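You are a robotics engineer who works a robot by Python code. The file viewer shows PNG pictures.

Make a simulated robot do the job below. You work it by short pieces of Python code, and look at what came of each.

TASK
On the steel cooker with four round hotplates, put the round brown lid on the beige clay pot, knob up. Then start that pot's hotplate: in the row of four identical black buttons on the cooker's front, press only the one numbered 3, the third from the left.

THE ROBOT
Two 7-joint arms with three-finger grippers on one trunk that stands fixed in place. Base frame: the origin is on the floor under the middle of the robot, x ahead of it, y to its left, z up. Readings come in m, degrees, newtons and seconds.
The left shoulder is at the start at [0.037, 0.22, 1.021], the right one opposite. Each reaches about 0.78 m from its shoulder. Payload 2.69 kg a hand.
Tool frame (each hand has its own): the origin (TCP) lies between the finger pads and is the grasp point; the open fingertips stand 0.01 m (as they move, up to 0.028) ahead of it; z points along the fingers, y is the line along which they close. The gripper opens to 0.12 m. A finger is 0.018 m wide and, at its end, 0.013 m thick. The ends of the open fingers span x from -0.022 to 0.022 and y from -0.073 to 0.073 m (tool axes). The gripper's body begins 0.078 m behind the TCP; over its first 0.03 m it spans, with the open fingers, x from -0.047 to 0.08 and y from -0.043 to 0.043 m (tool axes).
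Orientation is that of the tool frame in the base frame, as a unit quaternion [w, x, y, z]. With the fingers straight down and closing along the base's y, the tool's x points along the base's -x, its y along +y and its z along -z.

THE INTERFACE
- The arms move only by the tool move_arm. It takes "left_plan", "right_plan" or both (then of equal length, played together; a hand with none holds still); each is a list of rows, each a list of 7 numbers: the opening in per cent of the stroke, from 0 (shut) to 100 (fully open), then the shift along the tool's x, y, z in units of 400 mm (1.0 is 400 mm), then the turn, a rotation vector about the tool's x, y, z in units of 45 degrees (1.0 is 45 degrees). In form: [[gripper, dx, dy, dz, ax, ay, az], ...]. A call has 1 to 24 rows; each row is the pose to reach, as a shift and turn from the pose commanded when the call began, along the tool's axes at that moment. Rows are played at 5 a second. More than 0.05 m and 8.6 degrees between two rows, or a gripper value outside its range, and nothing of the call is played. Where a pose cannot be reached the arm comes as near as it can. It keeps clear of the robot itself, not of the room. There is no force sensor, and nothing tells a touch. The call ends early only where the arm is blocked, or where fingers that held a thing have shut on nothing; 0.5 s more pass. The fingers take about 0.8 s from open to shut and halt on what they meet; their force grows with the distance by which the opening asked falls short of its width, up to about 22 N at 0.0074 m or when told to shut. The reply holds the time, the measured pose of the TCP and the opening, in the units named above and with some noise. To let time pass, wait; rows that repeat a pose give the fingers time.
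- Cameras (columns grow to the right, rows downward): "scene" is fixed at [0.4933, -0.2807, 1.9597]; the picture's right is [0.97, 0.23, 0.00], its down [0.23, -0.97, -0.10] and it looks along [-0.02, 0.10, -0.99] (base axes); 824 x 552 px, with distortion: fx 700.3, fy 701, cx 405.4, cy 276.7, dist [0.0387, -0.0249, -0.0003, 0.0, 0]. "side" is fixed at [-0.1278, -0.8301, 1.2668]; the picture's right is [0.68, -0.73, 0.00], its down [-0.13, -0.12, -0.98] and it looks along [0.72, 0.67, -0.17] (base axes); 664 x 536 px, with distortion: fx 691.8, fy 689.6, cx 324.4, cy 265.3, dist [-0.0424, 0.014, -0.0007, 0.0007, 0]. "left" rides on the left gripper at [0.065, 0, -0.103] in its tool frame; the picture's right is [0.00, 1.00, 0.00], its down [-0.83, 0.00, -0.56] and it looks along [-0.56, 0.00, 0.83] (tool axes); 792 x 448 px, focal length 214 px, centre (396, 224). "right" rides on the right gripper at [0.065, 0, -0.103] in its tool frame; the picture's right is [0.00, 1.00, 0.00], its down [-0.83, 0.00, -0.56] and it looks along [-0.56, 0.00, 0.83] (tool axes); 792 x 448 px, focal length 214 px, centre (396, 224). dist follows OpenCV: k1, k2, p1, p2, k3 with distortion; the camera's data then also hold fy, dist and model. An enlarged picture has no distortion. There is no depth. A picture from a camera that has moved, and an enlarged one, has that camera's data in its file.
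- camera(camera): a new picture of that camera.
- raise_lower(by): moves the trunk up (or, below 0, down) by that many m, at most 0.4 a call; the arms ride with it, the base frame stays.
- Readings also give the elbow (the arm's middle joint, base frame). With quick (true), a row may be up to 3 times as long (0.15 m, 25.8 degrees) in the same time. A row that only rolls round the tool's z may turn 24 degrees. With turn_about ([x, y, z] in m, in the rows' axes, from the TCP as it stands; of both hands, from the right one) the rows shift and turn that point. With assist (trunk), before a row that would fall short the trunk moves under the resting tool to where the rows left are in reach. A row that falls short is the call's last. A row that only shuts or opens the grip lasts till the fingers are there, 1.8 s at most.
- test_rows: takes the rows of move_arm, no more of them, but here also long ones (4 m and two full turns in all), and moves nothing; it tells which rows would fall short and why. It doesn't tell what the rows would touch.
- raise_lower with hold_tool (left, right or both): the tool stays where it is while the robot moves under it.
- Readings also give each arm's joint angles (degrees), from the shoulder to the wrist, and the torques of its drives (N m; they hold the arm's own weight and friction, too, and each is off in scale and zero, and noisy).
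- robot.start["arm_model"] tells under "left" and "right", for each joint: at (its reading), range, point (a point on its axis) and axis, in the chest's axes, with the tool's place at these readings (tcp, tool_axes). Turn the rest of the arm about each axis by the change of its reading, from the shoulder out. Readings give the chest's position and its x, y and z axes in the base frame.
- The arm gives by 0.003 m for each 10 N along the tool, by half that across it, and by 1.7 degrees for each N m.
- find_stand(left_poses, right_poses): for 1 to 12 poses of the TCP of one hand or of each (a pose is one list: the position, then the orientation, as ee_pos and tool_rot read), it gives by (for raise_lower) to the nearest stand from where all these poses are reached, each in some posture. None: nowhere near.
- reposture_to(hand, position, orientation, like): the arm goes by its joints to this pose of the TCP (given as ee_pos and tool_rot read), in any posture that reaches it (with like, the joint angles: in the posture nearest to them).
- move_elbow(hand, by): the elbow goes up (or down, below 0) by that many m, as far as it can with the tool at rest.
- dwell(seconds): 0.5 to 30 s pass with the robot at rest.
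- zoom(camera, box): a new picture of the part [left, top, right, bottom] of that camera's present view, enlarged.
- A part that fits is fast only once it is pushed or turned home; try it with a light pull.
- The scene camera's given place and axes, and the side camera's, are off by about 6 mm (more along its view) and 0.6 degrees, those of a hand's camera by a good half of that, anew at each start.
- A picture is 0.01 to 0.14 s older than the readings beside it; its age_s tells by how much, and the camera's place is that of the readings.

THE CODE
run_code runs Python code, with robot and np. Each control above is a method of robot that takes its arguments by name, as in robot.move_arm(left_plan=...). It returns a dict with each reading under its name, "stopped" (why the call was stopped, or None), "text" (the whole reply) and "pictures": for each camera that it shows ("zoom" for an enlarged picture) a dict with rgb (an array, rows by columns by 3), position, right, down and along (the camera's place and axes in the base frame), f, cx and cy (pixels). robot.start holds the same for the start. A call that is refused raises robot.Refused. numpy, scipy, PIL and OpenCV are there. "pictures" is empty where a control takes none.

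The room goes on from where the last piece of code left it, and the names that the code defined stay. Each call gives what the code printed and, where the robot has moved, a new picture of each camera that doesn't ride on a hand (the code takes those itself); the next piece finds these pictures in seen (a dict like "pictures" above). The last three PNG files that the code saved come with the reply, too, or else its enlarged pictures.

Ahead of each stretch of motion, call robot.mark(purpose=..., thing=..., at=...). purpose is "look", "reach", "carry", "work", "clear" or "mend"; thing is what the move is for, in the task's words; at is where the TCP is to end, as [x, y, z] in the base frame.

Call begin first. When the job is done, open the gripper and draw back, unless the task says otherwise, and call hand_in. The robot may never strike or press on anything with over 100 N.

Request:
begin()

```text
The code runs in /workdir/runs/start0.
clock: 0.0
left_ee_pos: [0.2801, 0.0003, 1.1718]
left_tool_rot: [0.0, 0.0, 1.0, 0.0]
left_gripper_width: 0.1198
left_joint angles: [169.6, 6.1, 85.3, 67.9, -33.4, -111.6, 70.9]
left_joint torques: [5.33, 2.94, 3.53, -4.23, 0.08, -0.04, -0.07]
left_elbow: [0.1852, 0.2253, 1.2719]
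right_ee_pos: [0.2993, -0.3983, 1.1732]
right_tool_rot: [0.0, 0.0, 1.0, 0.0]
right_gripper_width: 0.12
right_joint angles: [169.6, -12.3, -82.1, 71.1, 34.7, -112.2, -66.2]
right_joint torques: [10.55, -1.61, -3.1, -4.54, -0.09, 0.01, 0.15]
right_elbow: [0.1878, -0.1849, 1.2694]
trunk travel left (down, up): [-0.387, 0.051]
chest position: [0.018, 0.0001, 1.0278]
chest axes: [[0.9396, 0.0, -0.3424], [0.0, 1.0, 0.0], [0.3424, 0.0, 0.9396]]
at 0 s; pictures: scene, side
```

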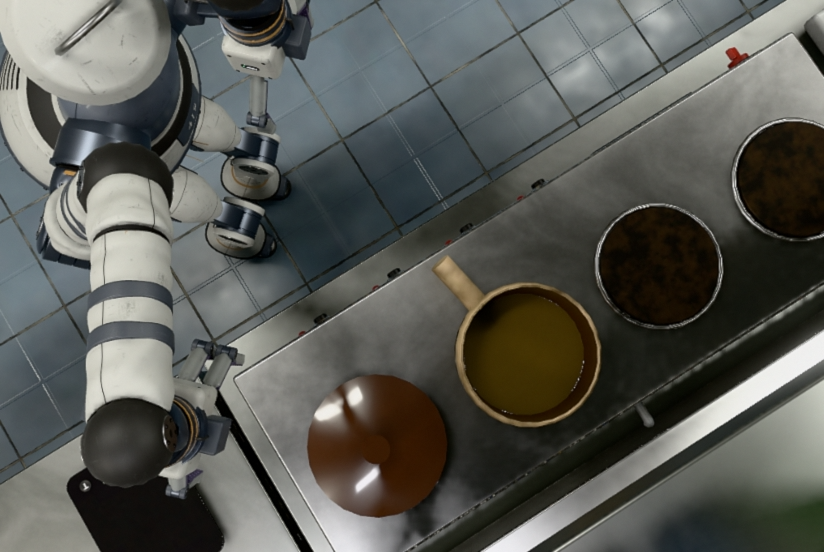

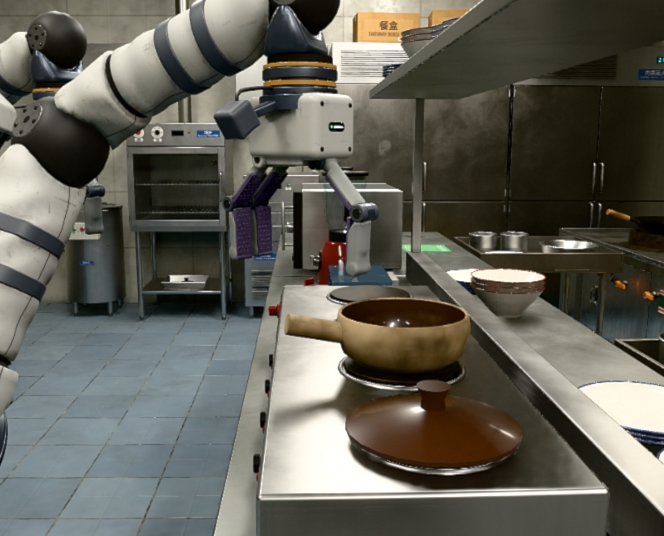

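```python
import numpy as np, json
from PIL import Image
print(robot.start.keys())
print(robot.start['arm_model'])
for k,v in robot.start['pictures'].items():
    print(k,{a:b for a,b in v.items() if a!='rgb'})
L=robot.camera(camera='left');R=robot.camera(camera='right')
print(L['text'])
for k,v in L['pictures'].items():
    print(k,{a:b for a,b in v.items() if a!='rgb'})
Image.fromarray(L['pictures']['left']['rgb']).save('l.png')
Image.fromarray(R['pictures']['right']['rgb']).save('r.png')
```

```text
dict_keys(['stopped', 'text', 'clock', 'left_ee_pos', 'left_tool_rot', 'left_gripper_width', 'left_joint angles', 'left_joint torques', 'left_elbow', 'right_ee_pos', 'right_tool_rot', 'right_gripper_width', 'right_joint angles', 'right_joint torques', 'right_elbow', 'trunk travel left (down, up)', 'chest position', 'chest axes', 'pictures', 'arm_model'])
{'left': {'at': [169.6, 6.06, 85.27, 67.87, -33.45, -111.57, 70.9], 'range': [[-66.0, 170.0], [-23.0, 147.0], [-147.0, 147.0], [2.0, 144.0], [-164.0, 164.0], [-115.0, 115.0], [-172.0, 172.0]], 'point': [[0.02, 0.1542, 0.0], [0.02, 0.2202, 0.0], [0.0357, 0.2294, 0.0854], [0.0751, 0.2229, 0.2873], [0.0926, 0.1607, 0.3508], [0.1219, 0.0002, 0.4331], [0.1407, 0.0001, 0.3815]], 'axis': [[0.0, -1.0, 0.0], [-0.9836, 0.0, 0.1806], [-0.1796, -0.1056, -0.9781], [0.9786, 0.0819, -0.1885], [-0.1603, 0.8782, -0.4505], [-0.8875, -0.328, -0.3236], [-0.3428, 0.0008, 0.9394]], 'slides': [False, False, False, False, False, False, False], 'tcp': [0.1974, 0.0, 0.2261], 'tool_axes': [[-0.9394, -0.0008, -0.3428], [-0.0005, 1.0, -0.001], [0.3428, -0.0008, -0.9394]]}, 'right': {'at': [169.6, -12.3, -82.08, 71.14, 34.72, -112.22, -66.15], 'range': [[-66.0, 170.0], [-23.0, 147.0], [-147.0, 147.0], [2.0, 144.0], [-164.0, 164.0], [-115.0, 115.0], [-172.0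, 172.0]], 'point': [[0.02, -0.1542, 0.0], [0.02, -0.2202, 0.0], [0.0354, -0.2016, 0.0839], [0.0763, -0.1856, 0.285], [0.0985, -0.2438, 0.3507], [0.1389, -0.3986, 0.4391], [0.1578, -0.3986, 0.3874]], 'axis': [[0.0, -1.0, 0.0], [0.9836, 0.0, -0.1806], [0.1764, 0.2131, 0.961], [0.9689, 0.1346, -0.2077], [0.2214, -0.8468, 0.4836], [-0.8595, -0.4037, -0.3136], [0.3429, -0.0003, -0.9394]], 'slides': [False, False, False, False, False, False, False], 'tcp': [0.2145, -0.3987, 0.232], 'tool_axes': [[-0.9394, 0.0006, -0.3429], [0.0007, 1.0, 0.0], [0.3429, -0.0003, -0.9394]]}}
scene {'position': array([ 0.4933, -0.2807,  1.9597]), 'right': array([0.9726, 0.2324, 0.    ]), 'down': array([ 0.2312, -0.9676, -0.1016]), 'along': array([-0.0236,  0.0988, -0.9948]), 'f': 700.3, 'cx': 405.4, 'cy': 276.7, 'fy': 701.0, 'dist': array([ 0.0387, -0.0249, -0.0003,  0.    ,  0.    ]), 'model': 'radial', 'age_s': 0.095}
right {'position': array([ 0.2351, -0.4001,  1.2757]), 'right': array([-3.1e-03,  1.0e+00, -1.0e-04]), 'down': array([0.8303, 0.0026, 0.5573]), 'along': array([ 0.5574,  0.0016, -0.8303]), 'f': 213.7, 'cx': 396.0, 'cy': 224.0, 'age_s': 0.03}
left {'position': array([2.1660e-01, 1.1000e-03, 1.2762e+00]), 'right': array([ 0.0026,  1.    , -0.002 ]), 'down': array([ 0.8307, -0.001 ,  0.5568]), 'along': array([ 0.5568, -0.0032, -0.8307]), 'f': 213.7, 'cx': 396.0, 'cy': 224.0, 'age_s': 0.017}
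side {'position': array([-0.1278, -0.8301,  1.2668]), 'right': array([ 0.6796, -0.7336,  0.    ]), 'down': array([-0.1273, -0.118 , -0.9848]), 'along': array([ 0.7224,  0.6693, -0.1736]), 'f': 691.8, 'cx': 324.4, 'cy': 265.3, 'fy': 689.6, 'dist': array([-0.0424,  0.014 , -0.0007,  0.0007,  0.    ]), 'model': 'radial', 'age_s': 0.101}
taken
left {'position': array([2.1660e-01, 1.1000e-03, 1.2762e+00]), 'right': array([ 0.0026,  1.    , -0.002 ]), 'down': array([ 0.8307, -0.001 ,  0.5568]), 'along': array([ 0.5568, -0.0032, -0.8307]), 'f': 213.7, 'cx': 396.0, 'cy': 224.0, 'age_s': 0.017}
at 0 s; pictures: l.png, r.png
```

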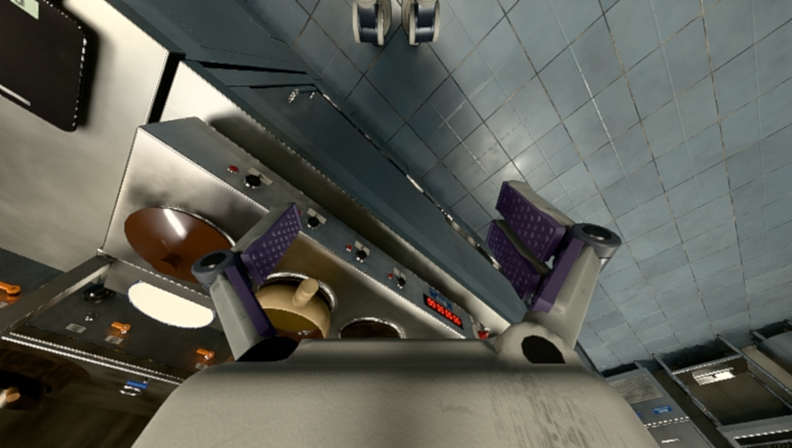

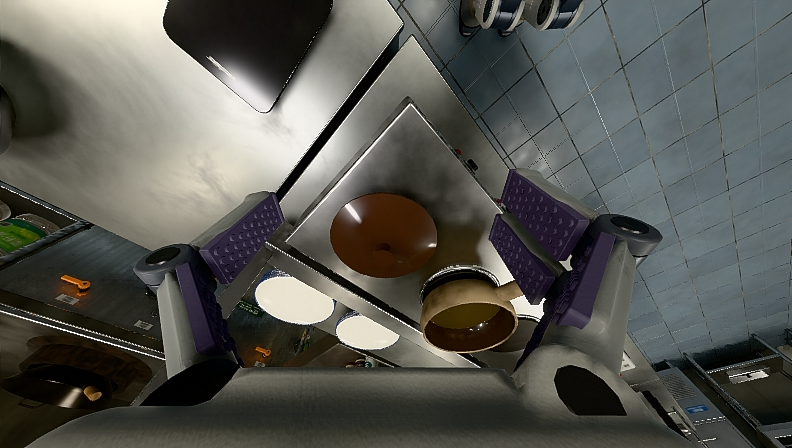

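```python
Z={}
def zoom(name,cam,box):
    r=robot.zoom(camera=cam,box=box)
    p=r['pictures']['zoom'];Z[name]=p
    Image.fromarray(p['rgb']).save(name+'.png')
    print(name,p['rgb'].shape,{a:b for a,b in p.items() if a!='rgb'})
    return p
zoom('lb','left',[210,140,480,350])
zoom('sl','side',[330,360,540,490])
zoom('sp','side',[270,270,490,410])
```

```text
lb (448, 792, 3) {'position': array([2.1660e-01, 1.1000e-03, 1.2762e+00]), 'right': array([ 0.0026,  1.    , -0.002 ]), 'down': array([ 0.8307, -0.001 ,  0.5568]), 'along': array([ 0.5568, -0.0032, -0.8307]), 'f': 455.9, 'cx': 504.8, 'cy': 179.2, 'age_s': 0.017}
sl (536, 664, 3) {'position': array([-0.1278, -0.8301,  1.2668]), 'right': array([ 0.6796, -0.7336,  0.    ]), 'down': array([-0.1273, -0.118 , -0.9848]), 'along': array([ 0.7224,  0.6693, -0.1736]), 'f': 2169.9, 'cx': -17.6, 'cy': -237.7, 'age_s': 0.101}
sp (536, 664, 3) {'position': array([-0.1278, -0.8301,  1.2668]), 'right': array([ 0.6796, -0.7336,  0.    ]), 'down': array([-0.1273, -0.118 , -0.9848]), 'along': array([ 0.7224,  0.6693, -0.1736]), 'f': 2079.9, 'cx': 164.0, 'cy': 41.7, 'age_s': 0.101}
at 0 s; pictures: lb.png, sl.png, sp.png
```

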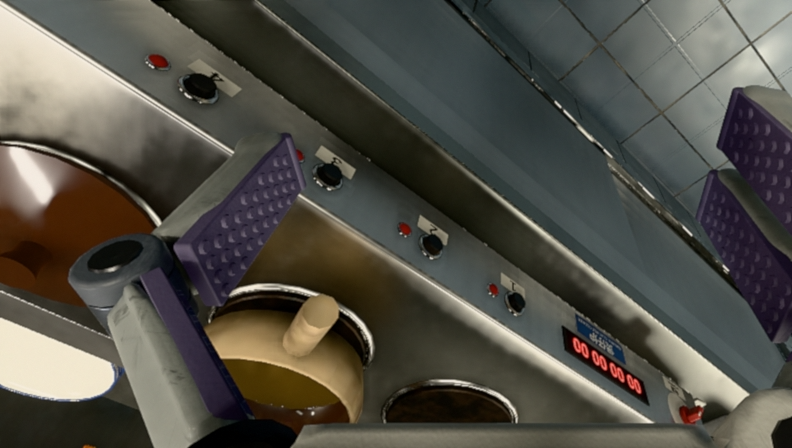

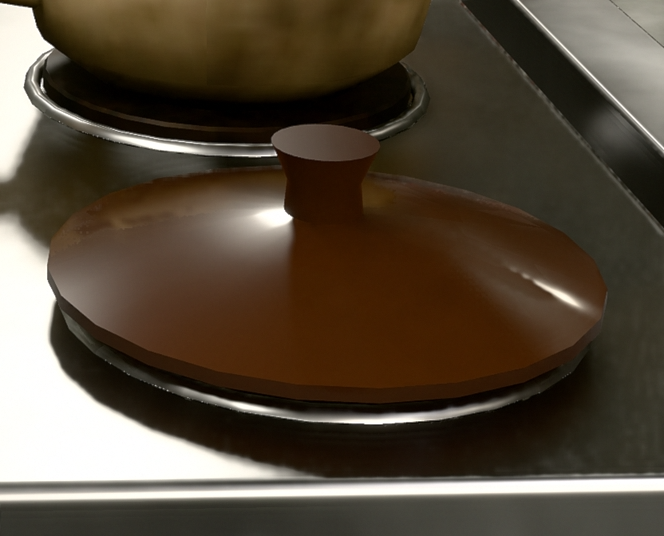

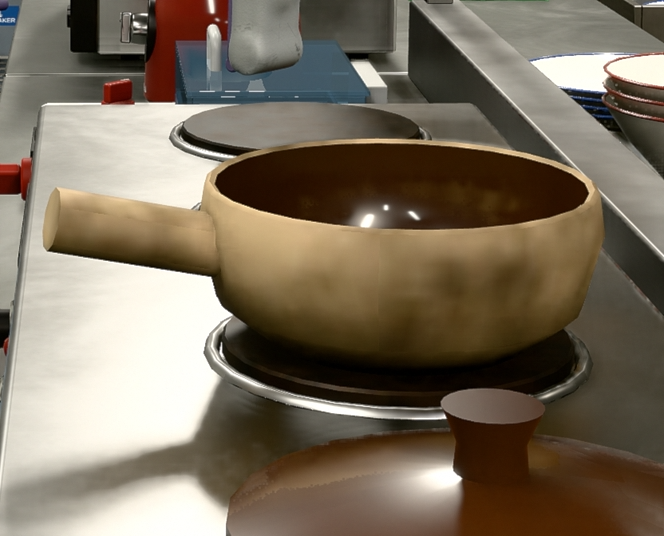

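```python
zoom('cl','scene',[280,365,480,525])
zoom('cp','scene',[420,245,630,435])
zoom('cb','scene',[290,160,560,345])
```

```text
cl (549, 824, 3) {'position': array([ 0.4933, -0.2807,  1.9597]), 'right': array([0.9726, 0.2324, 0.    ]), 'down': array([ 0.2312, -0.9676, -0.1016]), 'along': array([-0.0236,  0.0988, -0.9948]), 'f': 2419.0, 'cx': 499.3, 'cy': -304.2, 'age_s': 0.095}
cp (549, 824, 3) {'position': array([ 0.4933, -0.2807,  1.9597]), 'right': array([0.9726, 0.2324, 0.    ]), 'down': array([ 0.2312, -0.9676, -0.1016]), 'along': array([-0.0236,  0.0988, -0.9948]), 'f': 2029.4, 'cx': 66.6, 'cy': 91.6, 'age_s': 0.095}
cb (549, 824, 3) {'position': array([ 0.4933, -0.2807,  1.9597]), 'right': array([0.9726, 0.2324, 0.    ]), 'down': array([ 0.2312, -0.9676, -0.1016]), 'along': array([-0.0236,  0.0988, -0.9948]), 'f': 2082.7, 'cx': 353.8, 'cy': 346.3, 'age_s': 0.095}
at 0 s; pictures: cl.png, cp.png, cb.png
```

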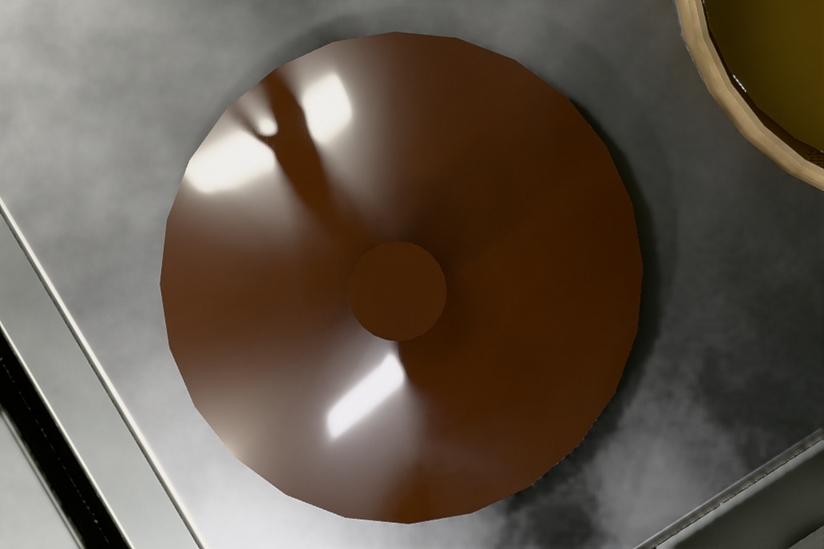

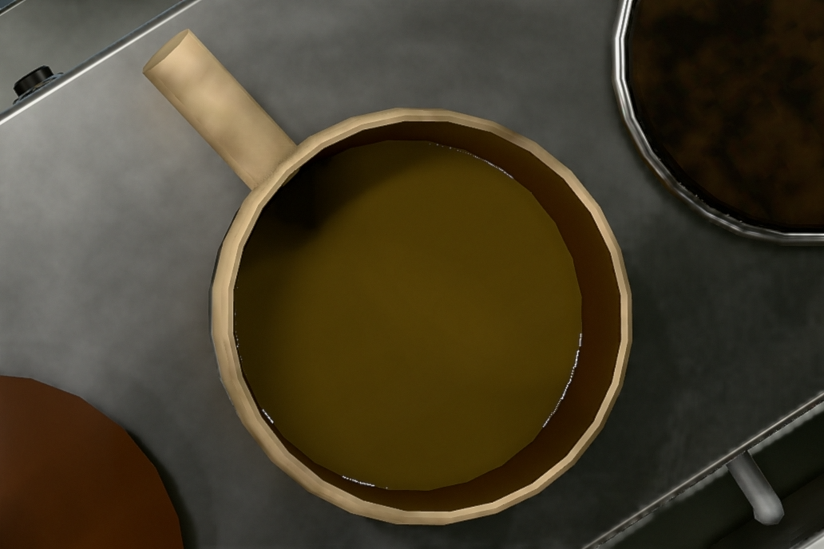

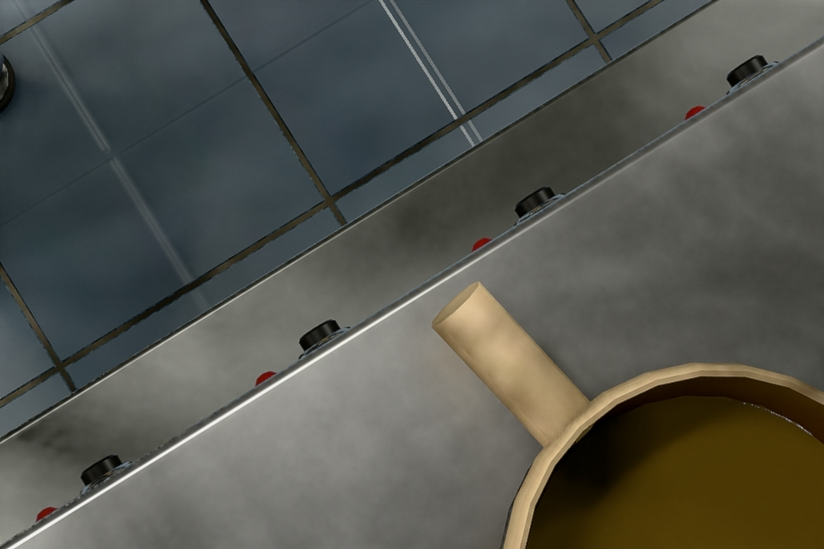

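```python
zoom('sb','side',[220,340,310,490])
zoom('lb3','left',[280,195,350,240])
zoom('rl','right',[320,180,540,360])
```

```text
sb (536, 664, 3) {'position': array([-0.1278, -0.8301,  1.2668]), 'right': array([ 0.6796, -0.7336,  0.    ]), 'down': array([-0.1273, -0.118 , -0.9848]), 'along': array([ 0.7224,  0.6693, -0.1736]), 'f': 2444.0, 'cx': 542.9, 'cy': -265.1, 'age_s': 0.101}
lb3 (448, 792, 3) {'position': array([2.1660e-01, 1.1000e-03, 1.2762e+00]), 'right': array([ 0.0026,  1.    , -0.002 ]), 'down': array([ 0.8307, -0.001 ,  0.5568]), 'along': array([ 0.5568, -0.0032, -0.8307]), 'f': 2127.6, 'cx': 1202.4, 'cy': 288.7, 'age_s': 0.017}
rl (448, 792, 3) {'position': array([ 0.2351, -0.4001,  1.2757]), 'right': array([-3.1e-03,  1.0e+00, -1.0e-04]), 'down': array([0.8303, 0.0026, 0.5573]), 'along': array([ 0.5574,  0.0016, -0.8303]), 'f': 531.9, 'cx': 311.4, 'cy': 109.5, 'age_s': 0.03}
at 0 s; pictures: sb.png, lb3.png, rl.png
```

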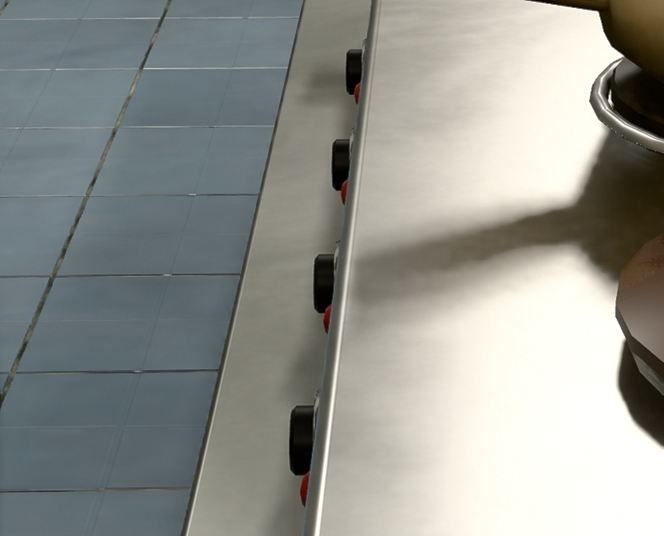

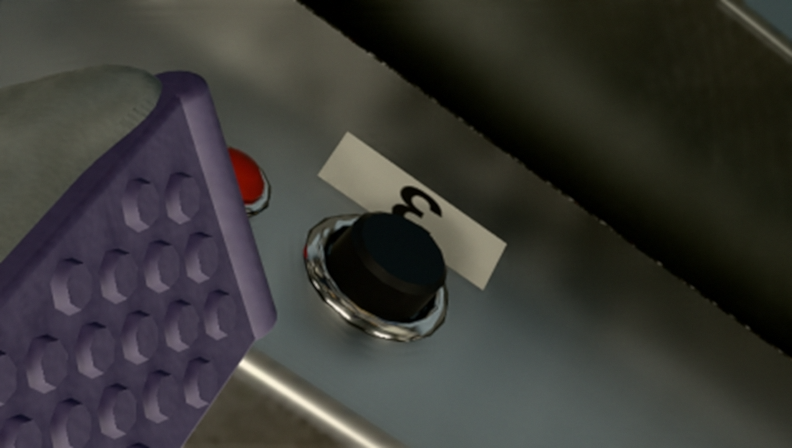

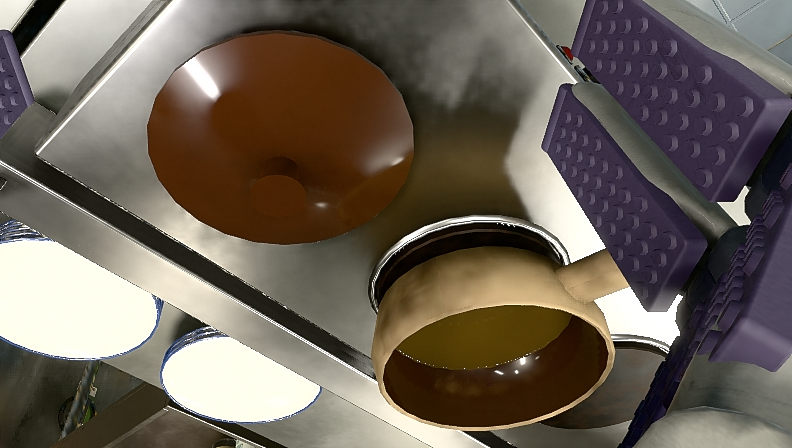

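```python
import cv2
from scipy.spatial.transform import Rotation as Rot, Slerp
from scipy.optimize import least_squares
def ray(p,u,v):
    if 'dist' in p and p.get('dist') is not None:
        K=np.array([[p['f'],0,p['cx']],[0,p['fy'],p['cy']],[0,0,1]])
        x,y=cv2.undistortPoints(np.array([[[u,v]]],float),K,np.array(p['dist']))[0,0]
    else:
        x,y=(u-p['cx'])/p['f'],(v-p['cy'])/p['f']
    d=p['along']+x*p['right']+y*p['down']
    return np.array(p['position']),d/np.linalg.norm(d)
def tri(obs):
    A=np.zeros((3,3));b=np.zeros(3);rs=[ray(*o) for o in obs]
    for o,d in rs:
        M=np.eye(3)-np.outer(d,d);A+=M;b+=M@o
    X=np.linalg.solve(A,b)
    return X,[round(float(np.linalg.norm(np.cross(X-o,d)))*1000,1) for o,d in rs]
def proj(p,X):
    X=np.atleast_2d(X)-p['position']
    x=X@p['right']/(X@p['along']);y=X@p['down']/(X@p['along'])
    if p.get('dist') is not None:
        k1,k2,p1,p2,k3=p['dist'];r2=x*x+y*y;s=1+k1*r2+k2*r2*r2+k3*r2**3
        x,y=x*s+2*p1*x*y+p2*(r2+2*x*x),y*s+p1*(r2+2*y*y)+2*p2*x*y
    return np.c_[p['cx']+p['f']*x,p['cy']+p.get('fy',p['f'])*y]
def onz(p,u,v,z):
    o,d=ray(p,u,v);return o+d*(z-o[2])/d[2]
np.set_printoptions(precision=4,suppress=True)
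print('knob',tri([(Z['cl'],398,291),(Z['sl'],325.5,142),(Z['rl'],278,195)]))
print('knob',tri([(Z['cl'],398,291),(Z['sl'],325.5,142)]))
for n,a,b,c in [(4,(100,464),(292,440),(202,84)),(3,(318,328),(315,283),(332,172)),(2,(533,195),(333,164),(433,243)),(1,(745,64),(347,72),(517,300))]:
    print(n,tri([(Z['cb'],*a),(Z['sb'],*b),(Z['lb'],*c)]))
print('pot',tri([(Z['cp'],426,317),(Z['sp'],402,183),(Z['rl'],497,365)]))
zoom('c1','scene',[215,340,315,410])
zoom('s1','side',[235,465,315,530])
zoom('r1','right',[370,85,490,185])
```

```text
knob (array([ 0.4878, -0.4222,  1.0033]), [2.2, 1.7, 1.1])
knob (array([ 0.4874, -0.4221,  1.0026]), [1.9, 1.9])
4 (array([ 0.3622, -0.2633,  0.9036]), [5.1, 1.7, 5.0])
3 (array([ 0.4534, -0.1706,  0.9036]), [5.1, 2.9, 4.5])
2 (array([ 0.5443, -0.0797,  0.9047]), [4.8, 4.0, 3.8])
1 (array([0.6354, 0.012 , 0.9042]), [5.0, 5.0, 3.3])
pot (array([ 0.6568, -0.2504,  1.0276]), [2.0, 6.0, 5.3])
c1 (549, 824, 3) {'position': array([ 0.4933, -0.2807,  1.9597]), 'right': array([0.9726, 0.2324, 0.    ]), 'down': array([ 0.2312, -0.9676, -0.1016]), 'along': array([-0.0236,  0.0988, -0.9948]), 'f': 5506.4, 'cx': 1513.1, 'cy': -496.1, 'age_s': 0.095}
s1 (536, 664, 3) {'position': array([-0.1278, -0.8301,  1.2668]), 'right': array([ 0.6796, -0.7336,  0.    ]), 'down': array([-0.1273, -0.118 , -0.9848]), 'along': array([ 0.7224,  0.6693, -0.1736]), 'f': 5582.4, 'cx': 734.0, 'cy': -1623.2, 'age_s': 0.101}
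r1 (448, 792, 3) {'position': array([ 0.2351, -0.4001,  1.2757]), 'right': array([-0.0031,  1.    , -0.0001]), 'down': array([0.8303, 0.0026, 0.5573]), 'along': array([ 0.5574,  0.0016, -0.8303]), 'f': 957.4, 'cx': 243.7, 'cy': 622.7, 'age_s': 0.03}
at 0 s; pictures: c1.png, s1.png, r1.png
```

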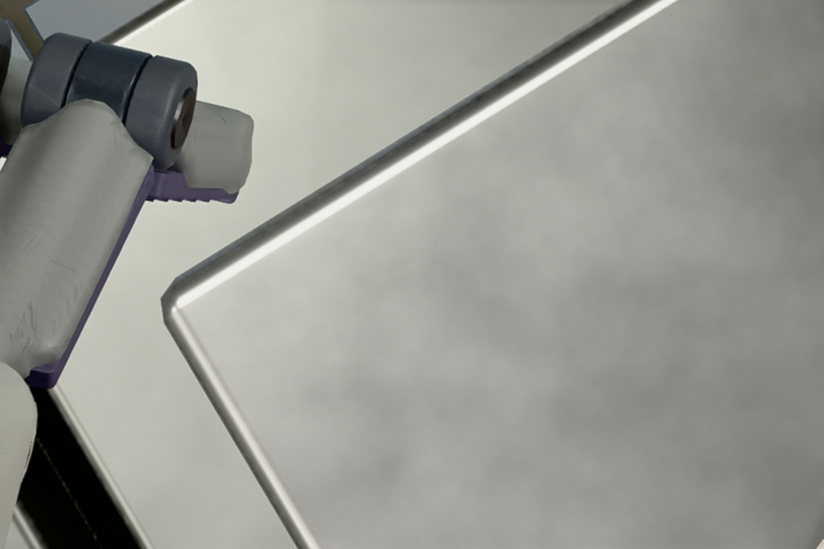

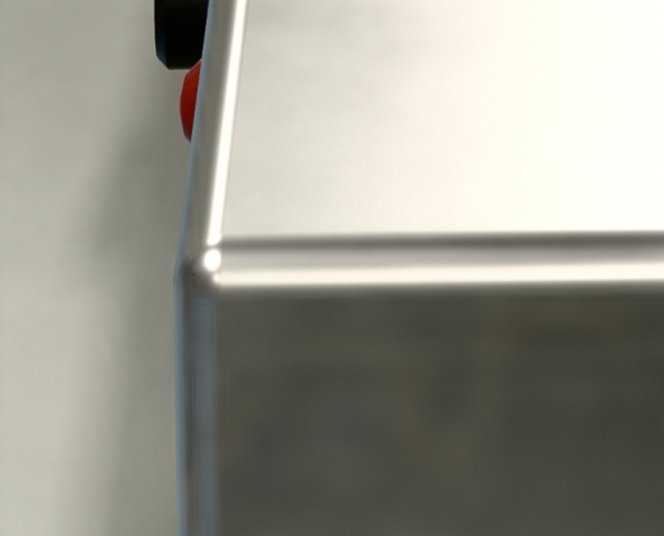

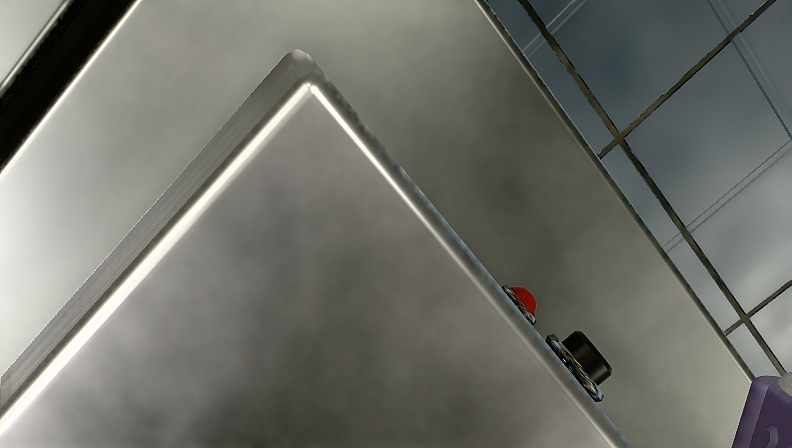

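```python
zoom('rp','right',[410,260,540,360])
zoom('rk','right',[325,185,445,285])
zoom('ll','left',[115,110,275,290])
```

```text
rp (448, 792, 3) {'position': array([ 0.2351, -0.4001,  1.2757]), 'right': array([-0.0031,  1.    , -0.0001]), 'down': array([0.8303, 0.0026, 0.5573]), 'along': array([ 0.5574,  0.0016, -0.8303]), 'f': 957.4, 'cx': 42.1, 'cy': -161.3, 'age_s': 0.03}
rk (448, 792, 3) {'position': array([ 0.2351, -0.4001,  1.2757]), 'right': array([-0.0031,  1.    , -0.0001]), 'down': array([0.8303, 0.0026, 0.5573]), 'along': array([ 0.5574,  0.0016, -0.8303]), 'f': 957.4, 'cx': 445.3, 'cy': 174.7, 'age_s': 0.03}
ll (448, 792, 3) {'position': array([0.2166, 0.0011, 1.2762]), 'right': array([ 0.0026,  1.    , -0.002 ]), 'down': array([ 0.8307, -0.001 ,  0.5568]), 'along': array([ 0.5568, -0.0032, -0.8307]), 'f': 531.9, 'cx': 896.3, 'cy': 283.7, 'age_s': 0.017}
at 0 s; pictures: rp.png, rk.png, ll.png
```

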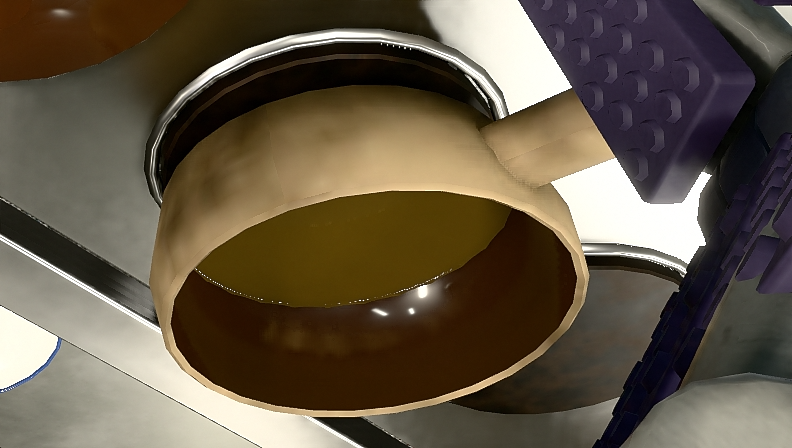

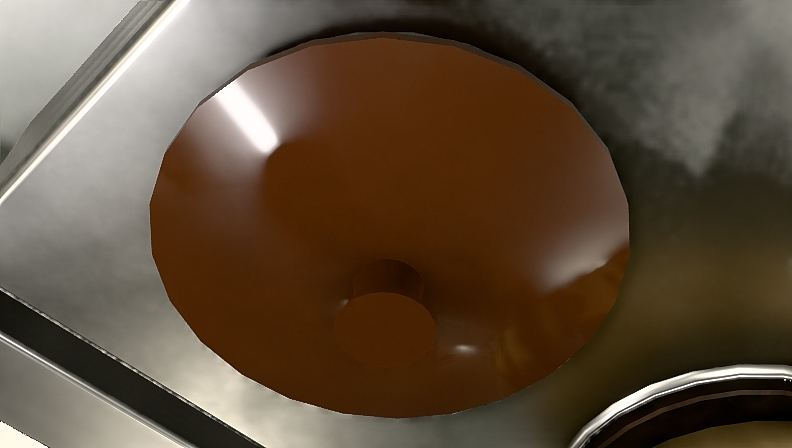

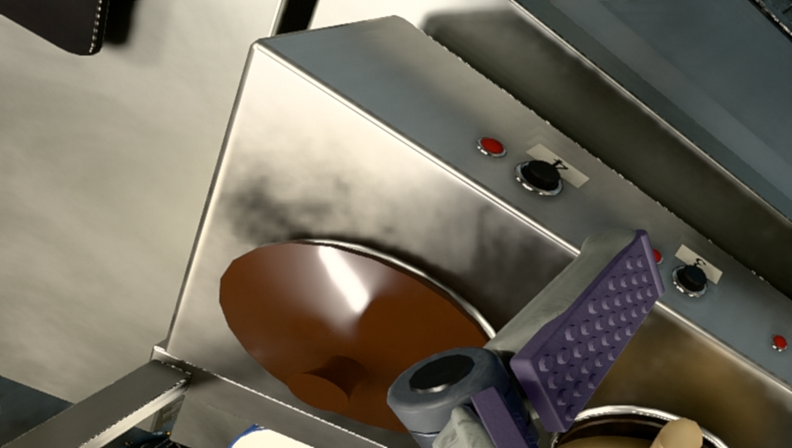

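```python
camof=lambda n:{'c':'scene','s':'side','l':'left','r':'right'}[n[0]]
CAMS=['scene','side','left','right']
def corr(p,c):
    # c: 6 params in the camera's own axes
    Rm=np.c_[p['right'],p['down'],p['along']]
    U,_,Vt=np.linalg.svd(Rm);Rm=U@Vt
    R2=Rm@Rot.from_rotvec(c[3:]).as_matrix()
    q=dict(p);q['position']=p['position']+Rm@c[:3];q['right'],q['down'],q['along']=R2.T
    return q
PTS={
 'knob':[('cl',398,291),('sl',325.5,142),('rk',386,329),('ll',319,391)],
 'b4':[('cb',100,464),('sb',292,440),('ll',543,173),('r1',597,351)],
 'b3':[('cb',318,328),('sb',315,283),('lb3',402,248)],
 'b2':[('cb',533,195),('sb',333,164),('lb',433,243)],
 'b1':[('cb',745,64),('sb',347,72),('lb',517,300)],
 'corner':[('c1',172,304),('s1',200,262),('r1',311,82),('ll',256,43)],
}
CIR={
 'lid':[('cl',[(160,285),(167,221),(189,161),(276,69),(334,42),(396,32),(458,38),(517,61),(570,97),(610,150),(634,206),(643,268),(638,332),(616,392),(529,486),(472,512),(409,523),(346,517),(287,495),(235,457),(195,405),(169,347)]),
        ('rk',[(150,207),(164,155),(180,128),(153,250),(170,302),(201,345),(245,381),(292,404),(343,415),(398,418),(451,414),(503,399),(556,370),(594,333),(620,289),(629,247),(629,204),(610,151),(388,38)]),
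        ('sl',[(48,258),(608,293),(330,388),(398,388),(466,381),(200,369),(110,336),(570,345)]),
        ('ll',[(220,285),(230,262),(256,247),(228,327),(250,356)])],
 'potin':[('cp',[(233,316),(622,315),(428,121),(430,512),(238,264),(257,215),(288,176),(330,144),(377,127),(527,153),(591,215),(612,375),(571,450),(330,485),(260,415)]),
        ('rp',[(170,324),(577,277),(399,191),(340,411),(226,241),(292,210),(511,209),(556,235),(552,328),(469,386),(237,393),(182,356)]),
        ('sp',[(215,182),(589,189),(400,144),(400,229),(300,220),(500,222),(300,151),(500,152)])],
}
X0={k:tri([(Z[n],u,v) for n,u,v in o])[0] for k,o in PTS.items()}
C0={'lid':[0.488,-0.422,0.955,0.099],'potin':[0.657,-0.25,1.03,0.088]}
KNOWN=[]
def circ(c,n=720):
    t=np.linspace(0,2*np.pi,n,endpoint=False)
    return np.c_[c[0]+c[3]*np.cos(t),c[1]+c[3]*np.sin(t),np.full(n,c[2])]
def cdist(p,c,uv):
    P=proj(p,circ(c));uv=np.array(uv,float)
    i=np.argmin(((uv[:,None]-P[None])**2).sum(-1),1)
    t=P[(i+1)%len(P)]-P[i-1];t/=np.linalg.norm(t,axis=1)[:,None]
    d=uv-P[i];return d[:,0]*t[:,1]-d[:,1]*t[:,0]
def bundle():
    pk=list(PTS);ck=list(CIR)
    for k in pk:
        if k not in X0: X0[k]=tri([(Z[n],u,v) for n,u,v in PTS[k]])[0]
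    x0=np.r_[np.zeros(24),np.concatenate([X0[k] for k in pk]),np.concatenate([C0[k] for k in ck])]
    def un(x):
        return {c:x[6*i:6*i+6] for i,c in enumerate(CAMS)},{k:x[24+3*i:27+3*i] for i,k in enumerate(pk)},{k:x[24+3*len(pk)+4*i:28+3*len(pk)+4*i] for i,k in enumerate(ck)}
    def res(x):
        cc,X,C=un(x);r=[]
        for c in CAMS:
            s=1 if c in('scene','side') else 0.6
            r+=list(cc[c][:3]/(np.array([.004,.004,.007])*s))+list(cc[c][3:]/(np.radians(.4)*s))
        ZZ={}
        def g(n):
            if n not in ZZ: ZZ[n]=corr(Z[n],cc[camof(n)])
            return ZZ[n]
        for k in pk:
            for n,u,v in PTS[k]:
                p=g(n);sg=max(1.0,p['f']*(0.0015 if k=='corner' else 0.0007)/np.linalg.norm(X[k]-p['position']))
                r+=list((proj(p,X[k])[0]-[u,v])/sg)
        for Xk,n,u,v,sm in KNOWN:
            p=g(n);sg=max(1.0,p['f']*sm/np.linalg.norm(Xk-p['position']))
            r+=list((proj(p,Xk)[0]-[u,v])/sg)
        for k in ck:
            for n,uv in CIR[k]:
                r+=list(cdist(g(n),C[k],uv)/2.5)
        return np.array(r)
    s=least_squares(res,x0,x_scale=0.001,diff_step=None)
    cov=np.linalg.inv(s.jac.T@s.jac);sd=un(np.sqrt(np.diag(cov)))
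    cc,X,C=un(s.x)
    print('cost',s.cost,len(s.fun))
    for c in CAMS: print(c,cc[c][:3]*1000,np.degrees(cc[c][3:]))
    for k in X: print(k,X[k],sd[1][k])
    for k in C: print(k,C[k],sd[2][k])
    return cc,X,C
cc,X,C=bundle()
```

```text
cost 23.39243922022307 155
scene [ 1.5761  0.9772 -1.1374] [0.0606 0.0333 0.387 ]
side [ 0.3731 -1.2476  0.2348] [ 0.2293 -0.3058  0.0962]
left [-0.7646 -1.6832 -8.2722] [ 0.105  -0.1089  0.0914]
right [0.9969 0.7185 8.2743] [-0.0913  0.1629  0.1385]
knob [ 0.4868 -0.4196  1.0064] [0.0026 0.0021 0.0029]
b4 [ 0.3588 -0.2628  0.9088] [0.0023 0.0019 0.0033]
b3 [ 0.4506 -0.17    0.9076] [0.0026 0.002  0.0034]
b2 [ 0.5421 -0.0795  0.9093] [0.0031 0.0023 0.0036]
b1 [0.6336 0.0121 0.909 ] [0.0036 0.0027 0.0037]
corner [ 0.2653 -0.3776  0.9448] [0.0022 0.002  0.0031]
lid [ 0.4867 -0.4197  0.962   0.0979] [0.0026 0.0021 0.0031 0.0006]
potin [ 0.6556 -0.2507  1.0329  0.0883] [0.0032 0.002  0.003  0.0006]
at 0 s; pictures: none, as the robot has not moved
```

```python
zoom('rf','right',[190,150,610,330])
zoom('lf','left',[190,150,610,330])
zoom('sf','side',[215,150,395,290])
def pose(r,h):
    q=r[h+'_tool_rot'];return np.array(r[h+'_ee_pos']),Rot.from_quat([q[1],q[2],q[3],q[0]])
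tips=np.array([[.009,-.06,.01],[-.009,-.06,.01],[.022,.06,.01],[.004,.06,.01],[-.004,.06,.01],[-.022,.06,.01]])
for n,h in(('rf','right'),('lf','left'),('sf','right')):
    p,Rr=pose(robot.start,h)
    uv=proj(corr(Z[n],cc[camof(n)]),p+Rr.apply(tips));print(uv)
    im=Z[n]['rgb'].copy()
    for u,v in uv: cv2.circle(im,(int(round(u)),int(round(v))),2,(0,255,0),-1)
    Image.fromarray(im).resize((im.shape[1]*2,im.shape[0]*2),Image.LANCZOS).save(n+'.png')
```

```text
rf (448, 792, 3) {'position': array([ 0.2351, -0.4001,  1.2757]), 'right': array([-0.0031,  1.    , -0.0001]), 'down': array([0.8303, 0.0026, 0.5573]), 'along': array([ 0.5574,  0.0016, -0.8303]), 'f': 403.0, 'cx': 388.5, 'cy': 193.8, 'age_s': 0.03}
lf (448, 792, 3) {'position': array([0.2166, 0.0011, 1.2762]), 'right': array([ 0.0026,  1.    , -0.002 ]), 'down': array([ 0.8307, -0.001 ,  0.5568]), 'along': array([ 0.5568, -0.0032, -0.8307]), 'f': 403.0, 'cx': 388.5, 'cy': 193.8, 'age_s': 0.017}
sf (536, 664, 3) {'position': array([-0.1278, -0.8301,  1.2668]), 'right': array([ 0.6796, -0.7336,  0.    ]), 'down': array([-0.1273, -0.118 , -0.9848]), 'along': array([ 0.7224,  0.6693, -0.1736]), 'f': 2547.1, 'cx': 403.6, 'cy': 435.7, 'age_s': 0.101}
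[[180.2972 131.818 ]
 [196.8048 184.6562]
 [611.7192  88.1658]
 [592.6845 147.683 ]
 [585.2204 171.0216]
 [570.2539 217.8184]]
[[209.737  144.6551]
 [222.3977 189.9701]
 [581.7757 106.0623]
 [567.8537 156.8145]
 [562.3014 177.0548]
 [551.0065 218.2297]]
[[466.6702 473.44  ]
 [519.1366 462.6977]
 [ 75.5766 421.2448]
 [130.0537 412.7136]
 [153.5783 409.0296]
 [205.035  400.9713]]
at 0 s; pictures: rf.png, lf.png, sf.png
```

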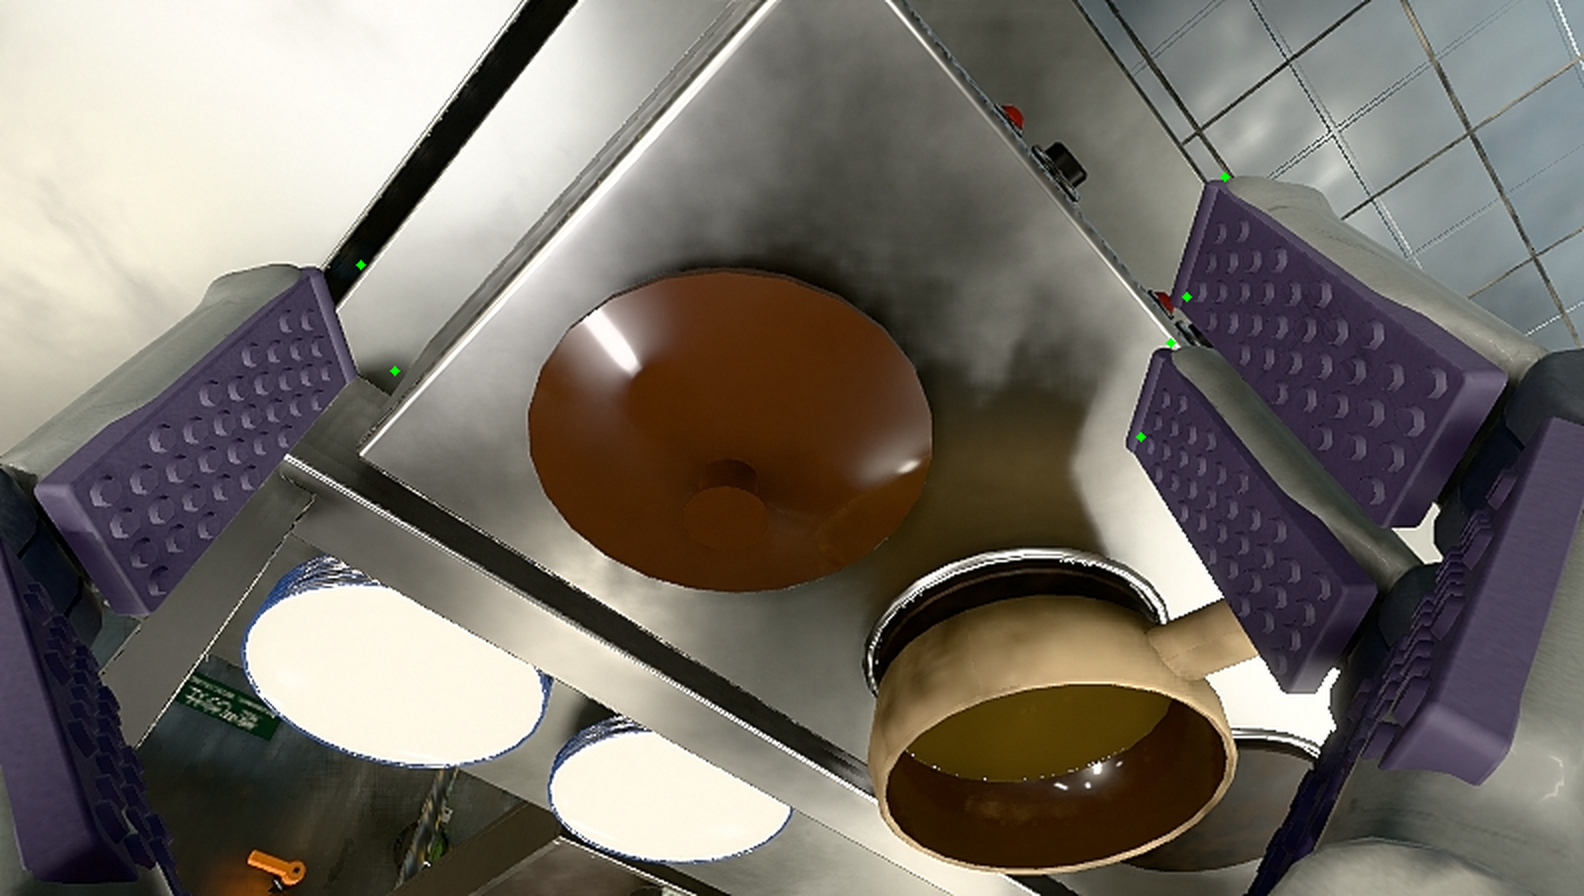

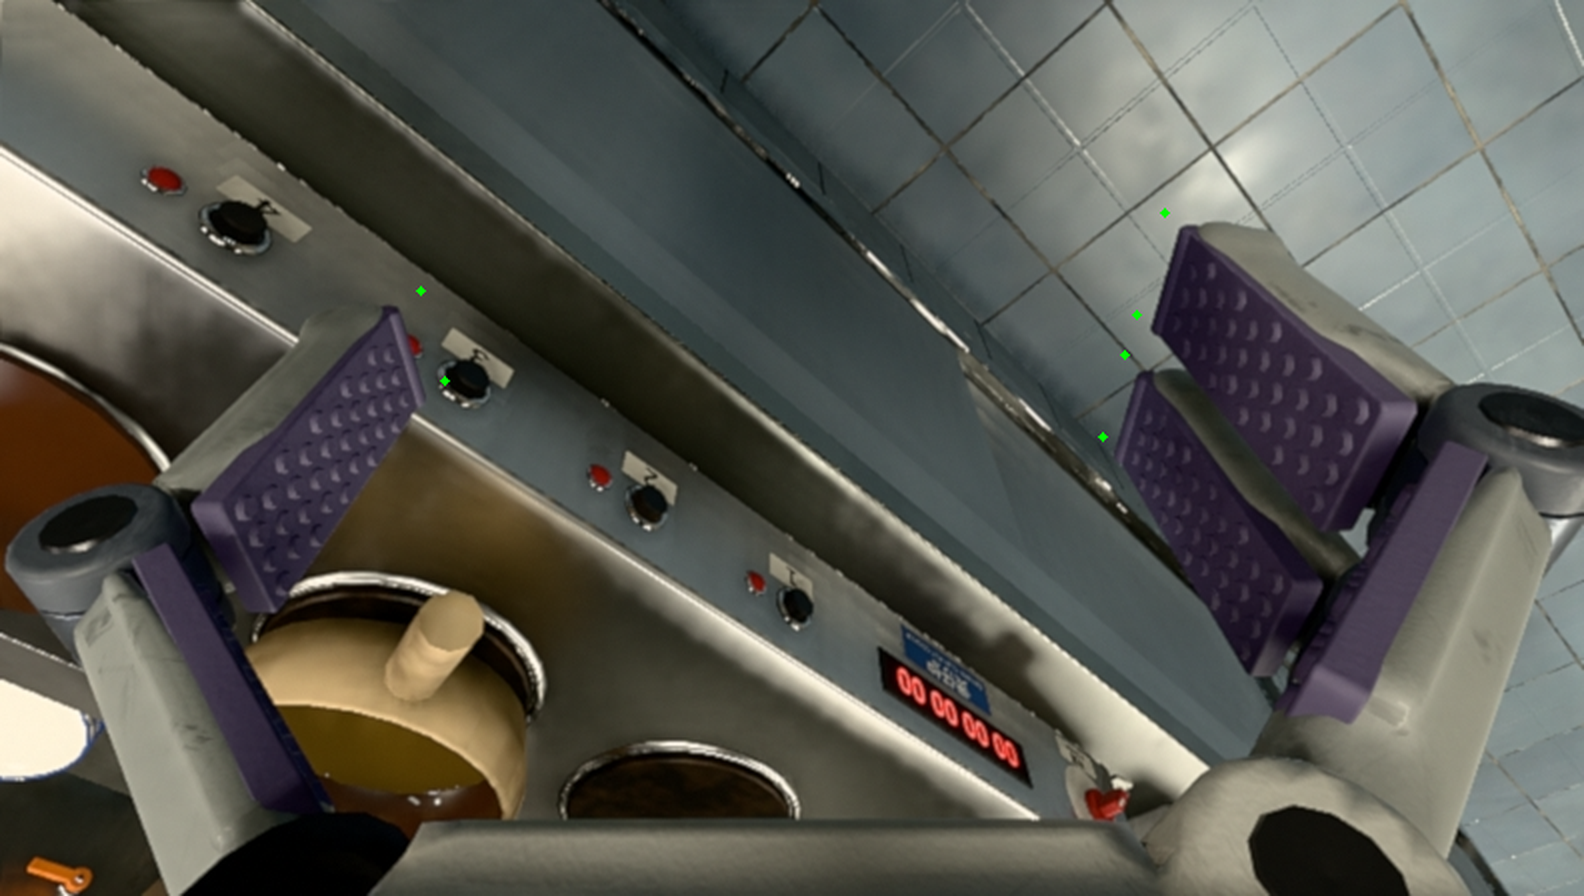

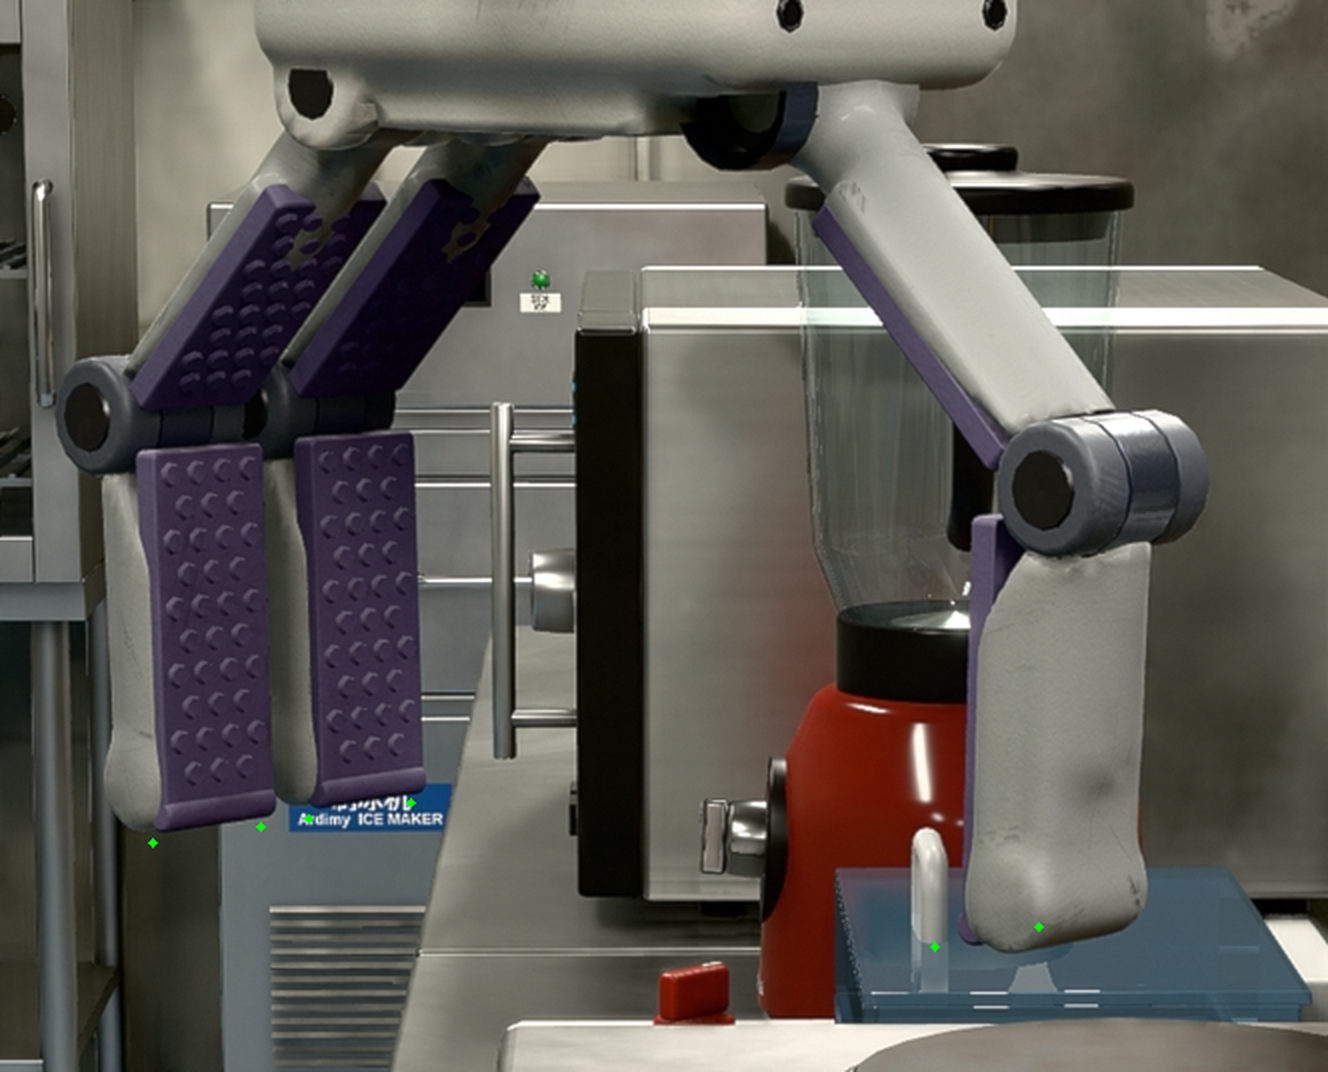

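```python
tips=np.array([[.009,-.06,.009],[-.009,-.06,.009],[.022,.06,.009],[.004,.06,.009],[-.004,.06,.009],[-.022,.06,.009]])
obs={'rf':[(320,270),(357,376),(1207,183),(1172,302),(1155,352),(1127,445)],
'lf':[(397,309),(424,401),(1181,229),(1152,330),(1139,373),(1115,456)],
'sf':[(962,940),None,(166,826),(275,810),(323,804),(425,790)]}
KNOWN.clear()
for n,h in(('rf','right'),('lf','left'),('sf','right')):
    p,Rr=pose(robot.start,h)
    for t,o in zip(tips,obs[n]):
        if o: KNOWN.append((p+Rr.apply(t),n,o[0]/2,o[1]/2,0.001))
cc,X,C=bundle()
G=lambda n:corr(Z[n],cc[camof(n)])
Z['c0']=robot.start['pictures']['scene'];Z['s0']=robot.start['pictures']['side'];Z['l0']=L['pictures']['left'];Z['r0']=R['pictures']['right']
k=X['knob']
im=Z['sl']['rgb'].copy()
for dz,r_ in((0,.019),(-.013,.0135),(-.025,.0138),(C['lid'][2]-k[2],.098),(C['lid'][2]-k[2]-.005,.098)):
    for u,v in proj(G('sl'),circ([k[0],k[1],k[2]+dz,r_],36)): cv2.circle(im,(int(round(u)),int(round(v))),1,(0,255,0),-1)
Image.fromarray(im).resize((1328,1072),Image.LANCZOS).save('o.png')
print('cooker foot',tri([(G('r1'),298,50),(G('ll'),398,15)]))
nrm=np.array([1,-1,0])/2**.5; tan=np.array([1,1,0])/2**.5
print('post foot',tri([(G('r0'),165,375),(G('l0'),105,265)]))
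for n_,x_ in X.items(): print(n_,x_@nrm,x_@tan)
print('pot',C['potin'][:3]@nrm,C['potin'][:3]@tan)
for uv in((370,95),(480,0),(418,100),(418,252)):
    o,d=ray(G('s0'),*uv);print(uv,o@nrm,o@tan,o[2],d@nrm,d@tan,d[2])
zoom('ss','side',[340,0,664,300])
zoom('cs','scene',[470,290,824,552])
```

```text
cost 32.146984112677586 189
scene [ 2.0082 -0.1219  7.8357] [ 0.1139 -0.0494  0.3335]
side [-1.9602 -1.7248  6.8631] [ 0.1172 -0.3433  0.0996]
left [ 0.1074 -4.8235 -3.2852] [-0.0654 -0.2723 -0.0512]
right [ 4.7754 -0.045  10.8075] [-0.0561  0.1494  0.1111]
knob [ 0.4856 -0.4157  1.0057] [0.001  0.0008 0.001 ]
b4 [ 0.3584 -0.2602  0.9088] [0.0008 0.0008 0.0011]
b3 [ 0.4491 -0.1683  0.9076] [0.0011 0.0008 0.0013]
b2 [ 0.5397 -0.0786  0.9092] [0.0014 0.001  0.0015]
b1 [0.6304 0.0123 0.9087] [0.0018 0.0012 0.0017]
corner [ 0.2659 -0.3739  0.9442] [0.0009 0.001  0.0013]
lid [ 0.4854 -0.4158  0.9618  0.0971] [0.001  0.0008 0.0011 0.0003]
potin [ 0.6527 -0.2482  1.032   0.0875] [0.0014 0.001  0.0011 0.0004]
cooker foot (array([ 0.2638, -0.373 ,  0.8382]), [0.1, 0.1])
post foot (array([ 0.4308, -0.5063,  1.1194]), [97.4, 97.4])
knob 0.6373224798001869 0.04938967910206733
b4 0.4373978546220034 0.06941711804278594
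b3 0.43655984212585297 0.19852969499018736
b2 0.4371830928972308 0.32609595956810355
b1 0.43707399742792513 0.45450163705516927
corner 0.4524157423324484 -0.07636813506543652
pot 0.6370792026427565 0.2860478324942118
(370, 95) 0.49491161737525685 -0.670209624650299 1.2673072216807169 0.09651855324466095 0.9928807199005604 0.06980003531017746
(480, 0) 0.49491161737525685 -0.670209624650299 1.2673072216807169 0.23820039356069483 0.952239708490519 0.19105001984145695
(418, 100) 0.49491161737525685 -0.670209624650299 1.2673072216807169 0.163027780425737 0.9846434391800275 0.06244389873466302
(418, 252) 0.49491161737525685 -0.670209624650299 1.2673072216807169 0.16551388782785054 0.9744965890734443 -0.1515306926676316
ss (536, 664, 3) {'position': array([-0.1278, -0.8301,  1.2668]), 'right': array([ 0.6796, -0.7336,  0.    ]), 'down': array([-0.1273, -0.118 , -0.9848]), 'along': array([ 0.7224,  0.6693, -0.1736]), 'f': 1217.0, 'cx': 55.1, 'cy': 474.2, 'age_s': 0.101}
cs (549, 824, 3) {'position': array([ 0.4933, -0.2807,  1.9597]), 'right': array([0.9726, 0.2324, 0.    ]), 'down': array([ 0.2312, -0.9676, -0.1016]), 'along': array([-0.0236,  0.0988, -0.9948]), 'f': 1477.4, 'cx': -55.3, 'cy': -28.0, 'age_s': 0.095}
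at 0 s; pictures: o.png, ss.png, cs.png
```

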